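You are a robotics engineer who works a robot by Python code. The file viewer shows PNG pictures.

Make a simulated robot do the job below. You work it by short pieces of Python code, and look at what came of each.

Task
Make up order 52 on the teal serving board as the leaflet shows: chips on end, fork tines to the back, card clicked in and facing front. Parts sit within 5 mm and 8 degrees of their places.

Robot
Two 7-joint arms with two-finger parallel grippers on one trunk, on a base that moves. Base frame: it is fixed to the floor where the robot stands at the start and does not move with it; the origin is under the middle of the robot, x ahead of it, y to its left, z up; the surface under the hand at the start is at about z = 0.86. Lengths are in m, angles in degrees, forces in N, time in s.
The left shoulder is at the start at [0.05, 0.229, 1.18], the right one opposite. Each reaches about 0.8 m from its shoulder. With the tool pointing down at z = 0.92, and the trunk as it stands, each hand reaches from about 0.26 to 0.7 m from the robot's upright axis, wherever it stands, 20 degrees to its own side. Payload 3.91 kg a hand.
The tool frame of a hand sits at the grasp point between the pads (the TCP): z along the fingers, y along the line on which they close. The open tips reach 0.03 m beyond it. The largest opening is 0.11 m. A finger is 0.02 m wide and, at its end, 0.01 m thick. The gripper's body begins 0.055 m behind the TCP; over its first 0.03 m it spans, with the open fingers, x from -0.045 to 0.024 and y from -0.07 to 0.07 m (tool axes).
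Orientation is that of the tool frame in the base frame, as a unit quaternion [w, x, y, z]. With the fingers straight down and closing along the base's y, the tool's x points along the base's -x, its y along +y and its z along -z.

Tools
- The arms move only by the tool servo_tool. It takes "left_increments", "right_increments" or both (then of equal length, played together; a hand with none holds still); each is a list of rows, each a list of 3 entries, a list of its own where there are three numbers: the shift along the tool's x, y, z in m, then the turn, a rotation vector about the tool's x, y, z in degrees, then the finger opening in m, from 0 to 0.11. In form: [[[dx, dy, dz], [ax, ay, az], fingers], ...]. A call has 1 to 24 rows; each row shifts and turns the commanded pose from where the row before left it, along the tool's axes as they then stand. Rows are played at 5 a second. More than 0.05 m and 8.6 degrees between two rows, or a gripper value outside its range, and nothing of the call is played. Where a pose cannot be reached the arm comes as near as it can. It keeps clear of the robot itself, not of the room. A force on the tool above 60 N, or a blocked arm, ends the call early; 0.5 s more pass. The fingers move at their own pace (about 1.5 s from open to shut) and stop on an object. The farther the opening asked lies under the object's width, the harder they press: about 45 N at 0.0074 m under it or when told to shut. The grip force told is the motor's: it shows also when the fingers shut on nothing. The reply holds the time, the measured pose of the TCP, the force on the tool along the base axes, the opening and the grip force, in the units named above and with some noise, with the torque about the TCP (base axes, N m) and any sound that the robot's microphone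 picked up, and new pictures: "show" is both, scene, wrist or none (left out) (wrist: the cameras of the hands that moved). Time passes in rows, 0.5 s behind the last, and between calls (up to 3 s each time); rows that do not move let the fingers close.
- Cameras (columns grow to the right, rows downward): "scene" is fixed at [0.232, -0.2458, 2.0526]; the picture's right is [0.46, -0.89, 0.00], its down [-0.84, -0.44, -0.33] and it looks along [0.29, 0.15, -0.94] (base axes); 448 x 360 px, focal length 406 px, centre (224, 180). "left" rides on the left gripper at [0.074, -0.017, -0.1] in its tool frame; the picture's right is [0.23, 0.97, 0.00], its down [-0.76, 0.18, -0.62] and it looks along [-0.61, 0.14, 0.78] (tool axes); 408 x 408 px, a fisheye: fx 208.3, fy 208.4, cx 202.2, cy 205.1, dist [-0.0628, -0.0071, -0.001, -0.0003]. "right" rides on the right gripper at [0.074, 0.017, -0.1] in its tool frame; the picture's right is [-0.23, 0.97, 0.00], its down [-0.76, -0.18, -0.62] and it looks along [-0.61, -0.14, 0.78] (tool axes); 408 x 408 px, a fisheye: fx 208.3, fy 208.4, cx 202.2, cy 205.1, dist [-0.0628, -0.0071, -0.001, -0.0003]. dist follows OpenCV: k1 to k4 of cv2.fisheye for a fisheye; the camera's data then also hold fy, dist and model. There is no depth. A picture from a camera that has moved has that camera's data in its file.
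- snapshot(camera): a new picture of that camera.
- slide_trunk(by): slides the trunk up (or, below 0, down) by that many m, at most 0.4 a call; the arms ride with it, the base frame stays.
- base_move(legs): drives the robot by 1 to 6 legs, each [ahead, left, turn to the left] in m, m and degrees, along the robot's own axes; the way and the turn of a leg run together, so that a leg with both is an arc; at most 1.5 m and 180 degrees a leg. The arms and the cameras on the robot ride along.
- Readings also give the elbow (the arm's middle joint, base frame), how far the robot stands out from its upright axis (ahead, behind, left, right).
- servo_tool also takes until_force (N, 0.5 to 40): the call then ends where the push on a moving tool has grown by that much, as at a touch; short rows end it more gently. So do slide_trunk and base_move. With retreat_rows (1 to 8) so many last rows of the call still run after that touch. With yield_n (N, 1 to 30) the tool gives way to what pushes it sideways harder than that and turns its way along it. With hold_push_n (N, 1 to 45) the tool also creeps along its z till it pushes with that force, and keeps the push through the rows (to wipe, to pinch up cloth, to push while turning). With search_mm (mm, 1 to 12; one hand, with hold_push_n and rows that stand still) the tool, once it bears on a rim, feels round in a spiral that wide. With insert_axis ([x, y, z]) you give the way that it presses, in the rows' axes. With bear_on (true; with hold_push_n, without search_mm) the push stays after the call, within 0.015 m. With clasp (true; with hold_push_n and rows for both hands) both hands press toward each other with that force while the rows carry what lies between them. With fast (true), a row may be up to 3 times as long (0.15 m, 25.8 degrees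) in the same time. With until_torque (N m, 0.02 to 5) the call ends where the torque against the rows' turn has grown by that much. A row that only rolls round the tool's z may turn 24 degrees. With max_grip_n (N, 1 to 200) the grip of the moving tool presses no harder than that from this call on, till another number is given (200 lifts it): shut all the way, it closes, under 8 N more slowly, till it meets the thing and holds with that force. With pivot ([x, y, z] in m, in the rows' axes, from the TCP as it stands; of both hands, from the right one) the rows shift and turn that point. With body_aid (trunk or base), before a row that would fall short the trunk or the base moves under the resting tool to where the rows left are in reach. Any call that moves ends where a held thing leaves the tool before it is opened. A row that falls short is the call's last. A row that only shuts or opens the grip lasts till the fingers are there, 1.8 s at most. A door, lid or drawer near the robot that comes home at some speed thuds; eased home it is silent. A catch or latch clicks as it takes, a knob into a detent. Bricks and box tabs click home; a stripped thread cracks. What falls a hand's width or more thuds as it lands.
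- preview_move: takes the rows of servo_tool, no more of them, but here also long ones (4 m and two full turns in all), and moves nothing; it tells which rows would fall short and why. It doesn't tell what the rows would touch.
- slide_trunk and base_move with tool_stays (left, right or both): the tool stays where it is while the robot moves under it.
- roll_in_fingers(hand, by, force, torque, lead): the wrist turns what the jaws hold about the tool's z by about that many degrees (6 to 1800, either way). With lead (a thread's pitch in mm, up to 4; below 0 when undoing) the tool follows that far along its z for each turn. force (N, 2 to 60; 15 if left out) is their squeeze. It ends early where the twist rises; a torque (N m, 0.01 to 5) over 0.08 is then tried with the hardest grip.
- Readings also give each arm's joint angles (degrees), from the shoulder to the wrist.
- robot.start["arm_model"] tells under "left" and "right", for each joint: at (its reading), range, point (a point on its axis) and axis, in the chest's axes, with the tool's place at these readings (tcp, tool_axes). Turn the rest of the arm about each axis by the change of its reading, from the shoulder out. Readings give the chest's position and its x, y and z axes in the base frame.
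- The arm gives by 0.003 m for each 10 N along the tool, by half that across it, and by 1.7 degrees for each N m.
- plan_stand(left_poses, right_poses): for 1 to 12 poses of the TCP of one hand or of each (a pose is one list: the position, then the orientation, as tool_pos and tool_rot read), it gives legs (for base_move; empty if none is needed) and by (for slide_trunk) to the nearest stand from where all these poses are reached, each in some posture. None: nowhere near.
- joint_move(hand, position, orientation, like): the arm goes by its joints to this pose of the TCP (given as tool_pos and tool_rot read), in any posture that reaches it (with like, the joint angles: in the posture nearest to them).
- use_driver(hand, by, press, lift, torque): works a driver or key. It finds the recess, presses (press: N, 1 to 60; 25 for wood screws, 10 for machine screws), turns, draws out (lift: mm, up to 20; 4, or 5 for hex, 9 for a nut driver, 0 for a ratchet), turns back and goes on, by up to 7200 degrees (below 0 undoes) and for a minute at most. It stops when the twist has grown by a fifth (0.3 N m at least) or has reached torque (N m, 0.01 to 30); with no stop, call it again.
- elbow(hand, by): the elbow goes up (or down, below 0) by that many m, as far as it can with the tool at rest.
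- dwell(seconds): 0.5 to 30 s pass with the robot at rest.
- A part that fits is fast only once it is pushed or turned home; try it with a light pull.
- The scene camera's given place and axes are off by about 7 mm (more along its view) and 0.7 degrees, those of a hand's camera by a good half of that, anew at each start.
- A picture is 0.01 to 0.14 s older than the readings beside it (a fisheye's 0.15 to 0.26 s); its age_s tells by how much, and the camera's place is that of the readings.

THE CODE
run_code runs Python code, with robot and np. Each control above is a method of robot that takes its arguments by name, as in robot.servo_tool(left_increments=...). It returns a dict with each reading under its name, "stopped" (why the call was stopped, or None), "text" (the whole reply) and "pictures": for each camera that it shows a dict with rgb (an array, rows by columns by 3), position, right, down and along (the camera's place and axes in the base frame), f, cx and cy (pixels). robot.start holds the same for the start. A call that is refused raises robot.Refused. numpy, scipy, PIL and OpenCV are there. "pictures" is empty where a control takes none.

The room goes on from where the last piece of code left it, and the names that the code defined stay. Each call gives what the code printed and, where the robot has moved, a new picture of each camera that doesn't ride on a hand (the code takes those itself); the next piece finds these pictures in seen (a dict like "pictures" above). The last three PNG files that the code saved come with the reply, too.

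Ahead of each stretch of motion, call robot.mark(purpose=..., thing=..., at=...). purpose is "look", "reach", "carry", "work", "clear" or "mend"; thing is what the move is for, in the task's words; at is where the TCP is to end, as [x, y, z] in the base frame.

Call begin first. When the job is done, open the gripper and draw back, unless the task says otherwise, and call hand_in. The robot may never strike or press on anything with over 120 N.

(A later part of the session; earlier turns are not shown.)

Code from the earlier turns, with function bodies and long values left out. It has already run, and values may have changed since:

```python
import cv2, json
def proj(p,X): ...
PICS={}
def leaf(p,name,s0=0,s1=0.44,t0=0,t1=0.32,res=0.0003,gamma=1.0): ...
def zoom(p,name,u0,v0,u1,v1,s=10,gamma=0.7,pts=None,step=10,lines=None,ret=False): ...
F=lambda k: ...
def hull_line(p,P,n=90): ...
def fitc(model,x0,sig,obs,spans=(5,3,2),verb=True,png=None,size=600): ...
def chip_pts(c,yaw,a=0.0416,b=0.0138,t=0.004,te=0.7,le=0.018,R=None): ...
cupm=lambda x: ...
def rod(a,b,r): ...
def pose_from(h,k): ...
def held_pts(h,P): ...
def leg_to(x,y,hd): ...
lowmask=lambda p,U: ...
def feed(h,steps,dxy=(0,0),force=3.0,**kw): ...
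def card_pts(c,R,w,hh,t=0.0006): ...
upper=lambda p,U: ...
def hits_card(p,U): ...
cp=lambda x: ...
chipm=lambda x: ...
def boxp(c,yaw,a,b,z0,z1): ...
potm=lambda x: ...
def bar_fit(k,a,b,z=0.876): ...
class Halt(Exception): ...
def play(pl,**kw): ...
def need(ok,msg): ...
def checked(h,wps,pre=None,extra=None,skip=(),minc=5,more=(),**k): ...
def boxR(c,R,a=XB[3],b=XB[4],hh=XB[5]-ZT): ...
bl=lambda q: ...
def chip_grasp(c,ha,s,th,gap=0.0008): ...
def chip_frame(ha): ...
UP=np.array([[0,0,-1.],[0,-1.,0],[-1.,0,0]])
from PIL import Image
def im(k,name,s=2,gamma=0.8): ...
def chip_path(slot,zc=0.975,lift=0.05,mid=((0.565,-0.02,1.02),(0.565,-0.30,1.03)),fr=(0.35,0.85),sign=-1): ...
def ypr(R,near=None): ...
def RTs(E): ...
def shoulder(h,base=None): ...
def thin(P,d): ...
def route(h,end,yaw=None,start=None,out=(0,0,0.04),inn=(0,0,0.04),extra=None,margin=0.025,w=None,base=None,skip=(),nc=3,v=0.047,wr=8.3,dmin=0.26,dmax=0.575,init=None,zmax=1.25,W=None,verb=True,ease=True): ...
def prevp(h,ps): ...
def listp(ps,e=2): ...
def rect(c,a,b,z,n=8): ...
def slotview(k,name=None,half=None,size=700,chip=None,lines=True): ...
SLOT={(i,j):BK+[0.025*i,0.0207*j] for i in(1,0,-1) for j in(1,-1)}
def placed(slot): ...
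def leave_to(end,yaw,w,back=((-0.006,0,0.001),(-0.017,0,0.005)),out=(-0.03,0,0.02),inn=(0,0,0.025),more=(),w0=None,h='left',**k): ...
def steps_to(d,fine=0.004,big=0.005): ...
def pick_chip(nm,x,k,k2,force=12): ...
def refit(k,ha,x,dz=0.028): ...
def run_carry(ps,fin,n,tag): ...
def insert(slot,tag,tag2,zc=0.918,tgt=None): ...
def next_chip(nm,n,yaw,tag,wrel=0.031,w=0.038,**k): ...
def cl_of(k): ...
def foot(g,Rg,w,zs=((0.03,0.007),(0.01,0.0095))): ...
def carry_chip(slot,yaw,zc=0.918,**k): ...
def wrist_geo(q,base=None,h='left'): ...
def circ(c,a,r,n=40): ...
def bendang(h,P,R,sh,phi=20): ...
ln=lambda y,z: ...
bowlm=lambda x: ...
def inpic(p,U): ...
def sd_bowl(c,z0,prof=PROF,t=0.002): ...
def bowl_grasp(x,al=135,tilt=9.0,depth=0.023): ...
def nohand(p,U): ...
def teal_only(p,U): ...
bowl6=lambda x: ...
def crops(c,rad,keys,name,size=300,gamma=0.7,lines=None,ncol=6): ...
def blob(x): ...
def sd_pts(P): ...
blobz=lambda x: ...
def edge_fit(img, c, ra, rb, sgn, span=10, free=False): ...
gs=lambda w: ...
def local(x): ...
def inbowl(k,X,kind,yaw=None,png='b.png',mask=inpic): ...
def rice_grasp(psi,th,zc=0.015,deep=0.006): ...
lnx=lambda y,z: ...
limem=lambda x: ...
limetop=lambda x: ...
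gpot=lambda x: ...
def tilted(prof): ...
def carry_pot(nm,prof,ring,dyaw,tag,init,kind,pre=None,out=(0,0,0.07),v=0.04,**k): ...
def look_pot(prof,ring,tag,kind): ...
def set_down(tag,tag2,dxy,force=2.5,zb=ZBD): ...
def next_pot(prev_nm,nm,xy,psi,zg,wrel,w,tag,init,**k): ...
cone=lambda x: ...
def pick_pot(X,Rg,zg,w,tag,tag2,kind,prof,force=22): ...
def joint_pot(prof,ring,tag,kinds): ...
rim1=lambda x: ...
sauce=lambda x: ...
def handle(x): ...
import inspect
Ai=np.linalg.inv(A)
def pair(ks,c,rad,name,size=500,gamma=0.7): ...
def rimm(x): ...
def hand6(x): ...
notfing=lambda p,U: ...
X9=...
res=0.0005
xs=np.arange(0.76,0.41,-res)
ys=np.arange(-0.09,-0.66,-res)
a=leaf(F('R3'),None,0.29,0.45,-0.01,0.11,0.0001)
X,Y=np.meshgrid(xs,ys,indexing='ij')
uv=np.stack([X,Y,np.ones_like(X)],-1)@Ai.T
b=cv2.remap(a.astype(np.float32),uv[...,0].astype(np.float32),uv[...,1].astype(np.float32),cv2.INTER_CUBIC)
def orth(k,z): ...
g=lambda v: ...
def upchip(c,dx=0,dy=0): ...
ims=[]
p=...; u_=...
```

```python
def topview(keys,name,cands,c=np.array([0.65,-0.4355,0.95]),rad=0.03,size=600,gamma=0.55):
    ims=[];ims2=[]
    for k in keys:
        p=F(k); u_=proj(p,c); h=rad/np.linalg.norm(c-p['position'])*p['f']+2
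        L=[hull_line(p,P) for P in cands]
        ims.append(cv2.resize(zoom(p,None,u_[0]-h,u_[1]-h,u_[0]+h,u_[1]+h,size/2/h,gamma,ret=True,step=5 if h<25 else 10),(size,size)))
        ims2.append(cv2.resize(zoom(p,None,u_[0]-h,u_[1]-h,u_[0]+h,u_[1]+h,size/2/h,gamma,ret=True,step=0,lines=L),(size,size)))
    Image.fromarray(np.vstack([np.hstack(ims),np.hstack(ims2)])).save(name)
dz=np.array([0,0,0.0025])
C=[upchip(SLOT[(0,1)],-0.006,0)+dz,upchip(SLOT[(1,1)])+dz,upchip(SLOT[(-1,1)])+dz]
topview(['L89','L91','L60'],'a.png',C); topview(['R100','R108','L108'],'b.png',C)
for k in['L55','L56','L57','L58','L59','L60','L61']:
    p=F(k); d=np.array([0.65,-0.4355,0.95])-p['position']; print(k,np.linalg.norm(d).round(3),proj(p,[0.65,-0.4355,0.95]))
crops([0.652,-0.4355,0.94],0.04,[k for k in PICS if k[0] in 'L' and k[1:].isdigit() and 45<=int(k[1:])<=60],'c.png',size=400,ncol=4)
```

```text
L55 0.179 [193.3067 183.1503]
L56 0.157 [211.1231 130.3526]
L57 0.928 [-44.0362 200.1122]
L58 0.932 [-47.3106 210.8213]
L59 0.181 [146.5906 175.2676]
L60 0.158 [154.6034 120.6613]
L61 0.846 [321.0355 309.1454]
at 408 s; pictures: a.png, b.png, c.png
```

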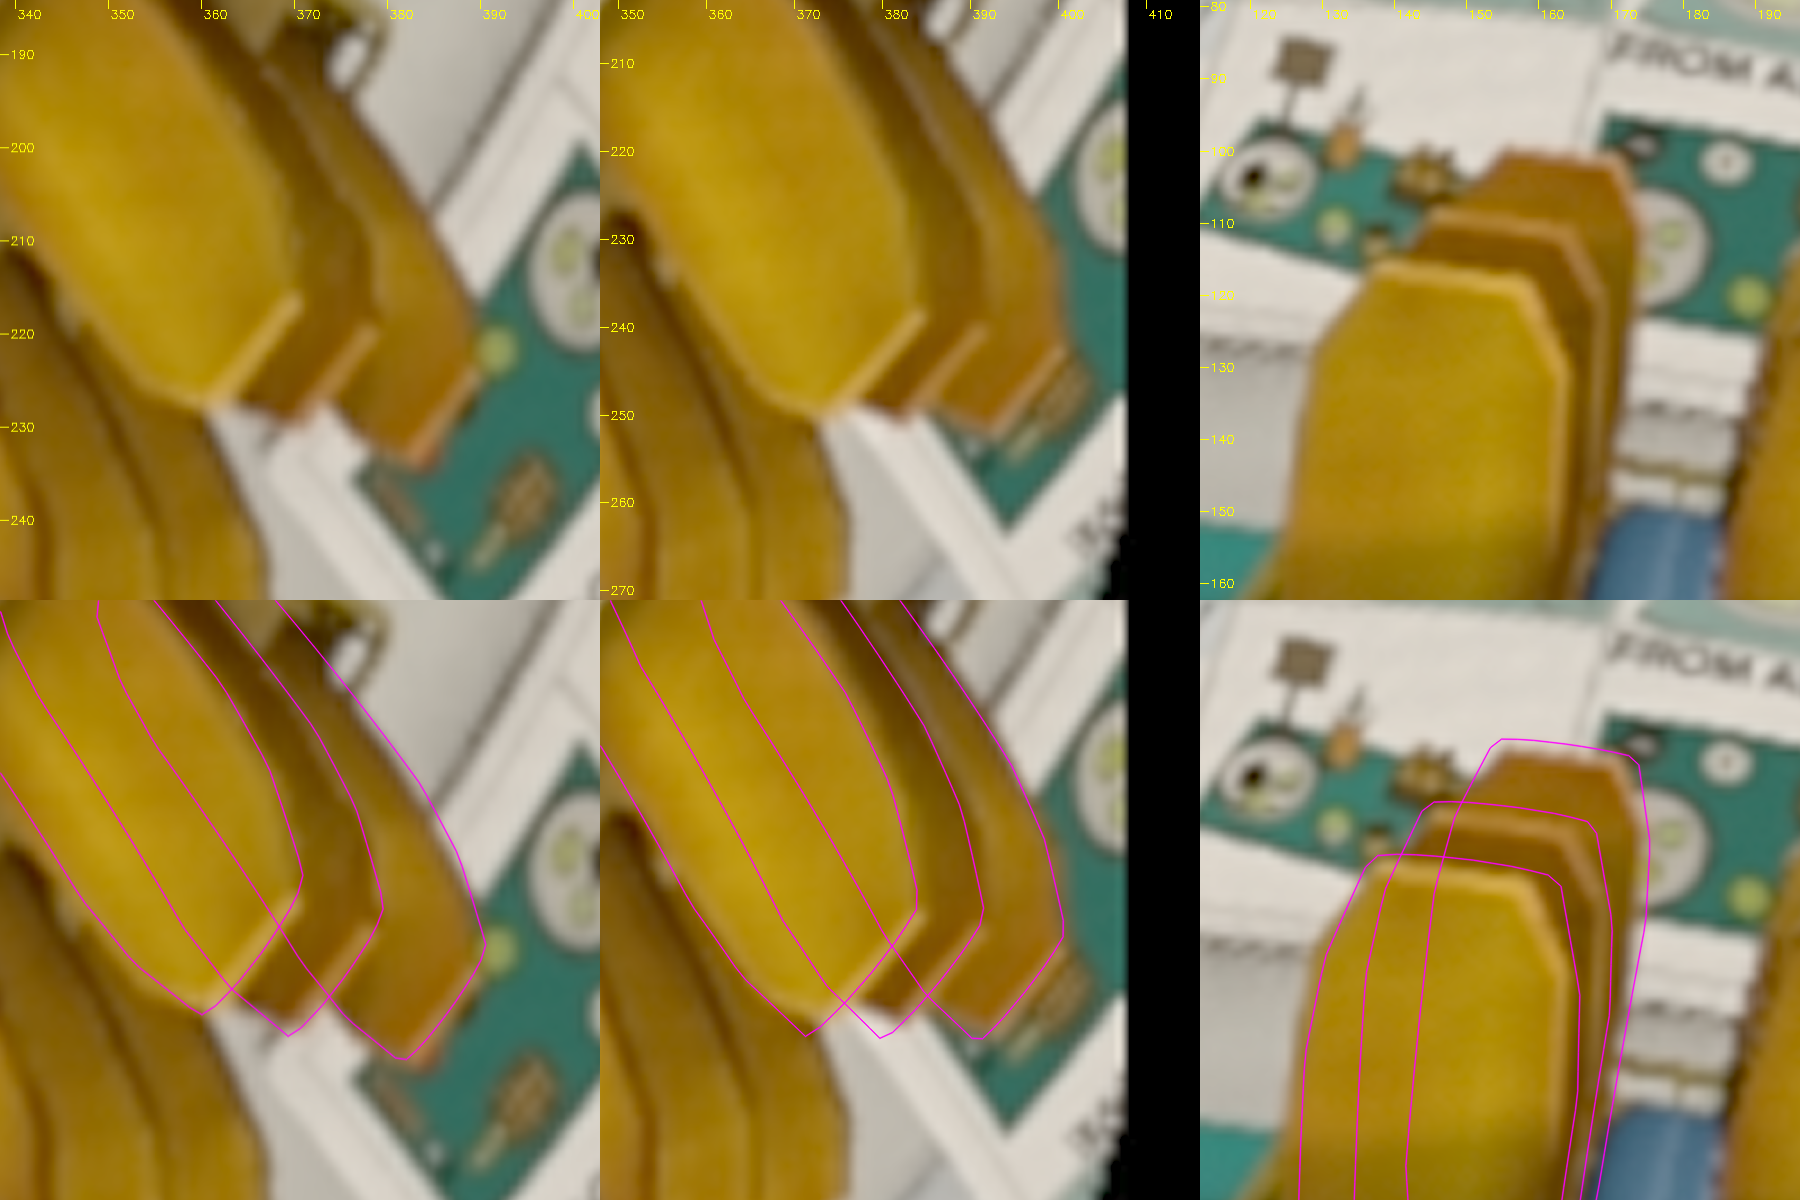

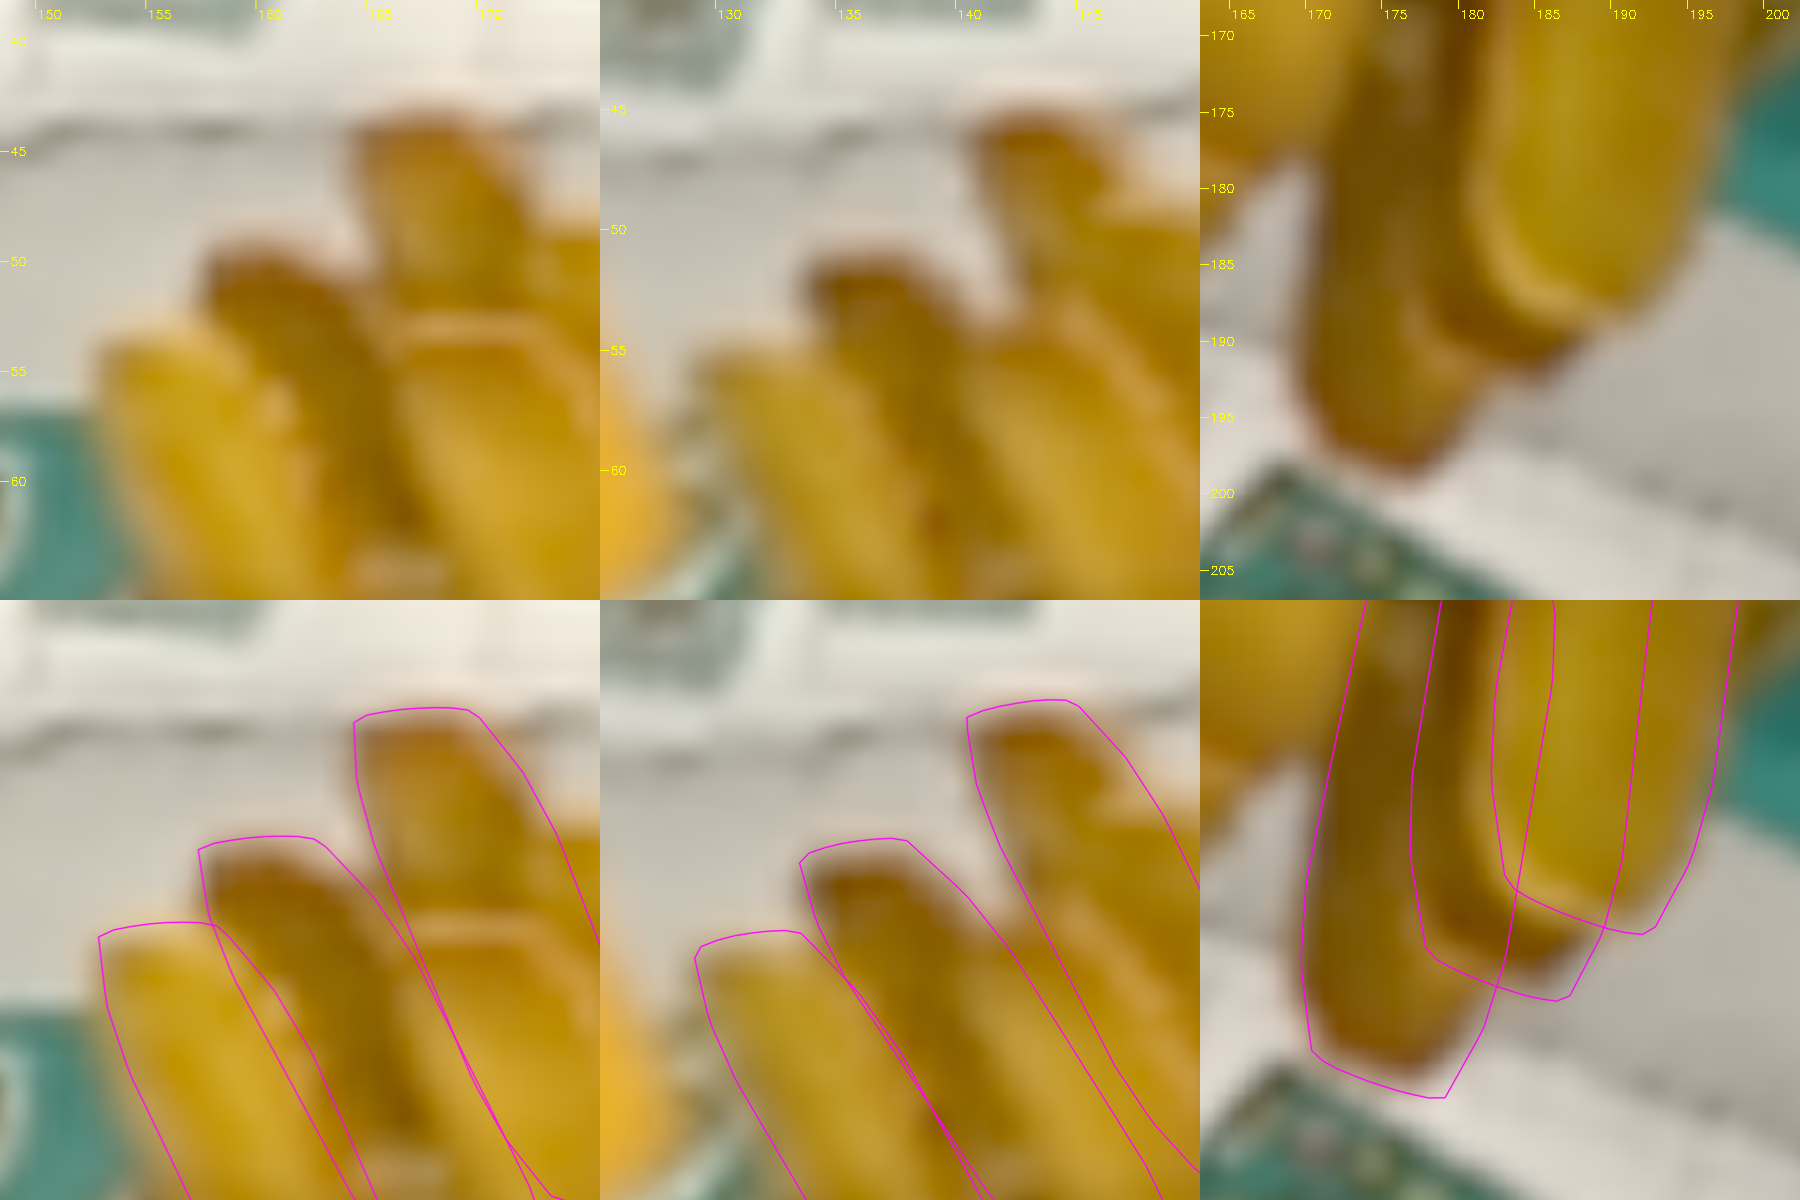

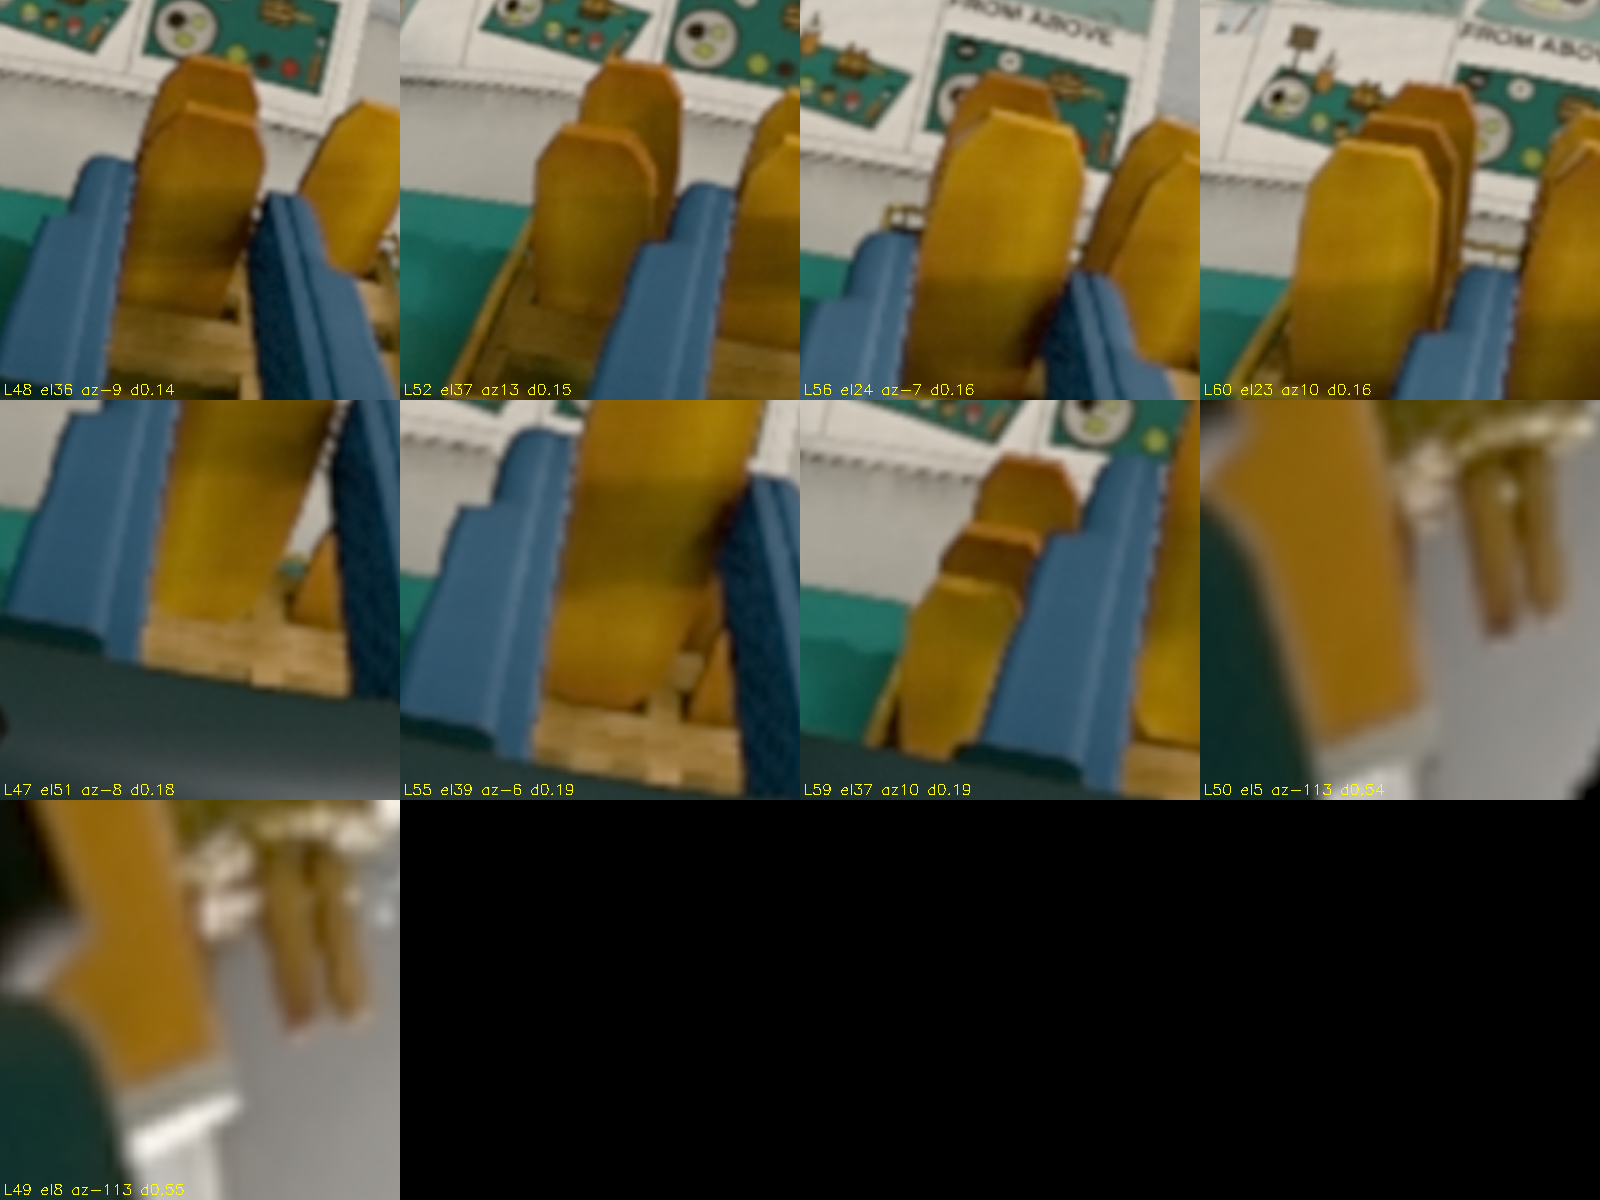

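Request:
hand_in()

```text
Handed in.
```

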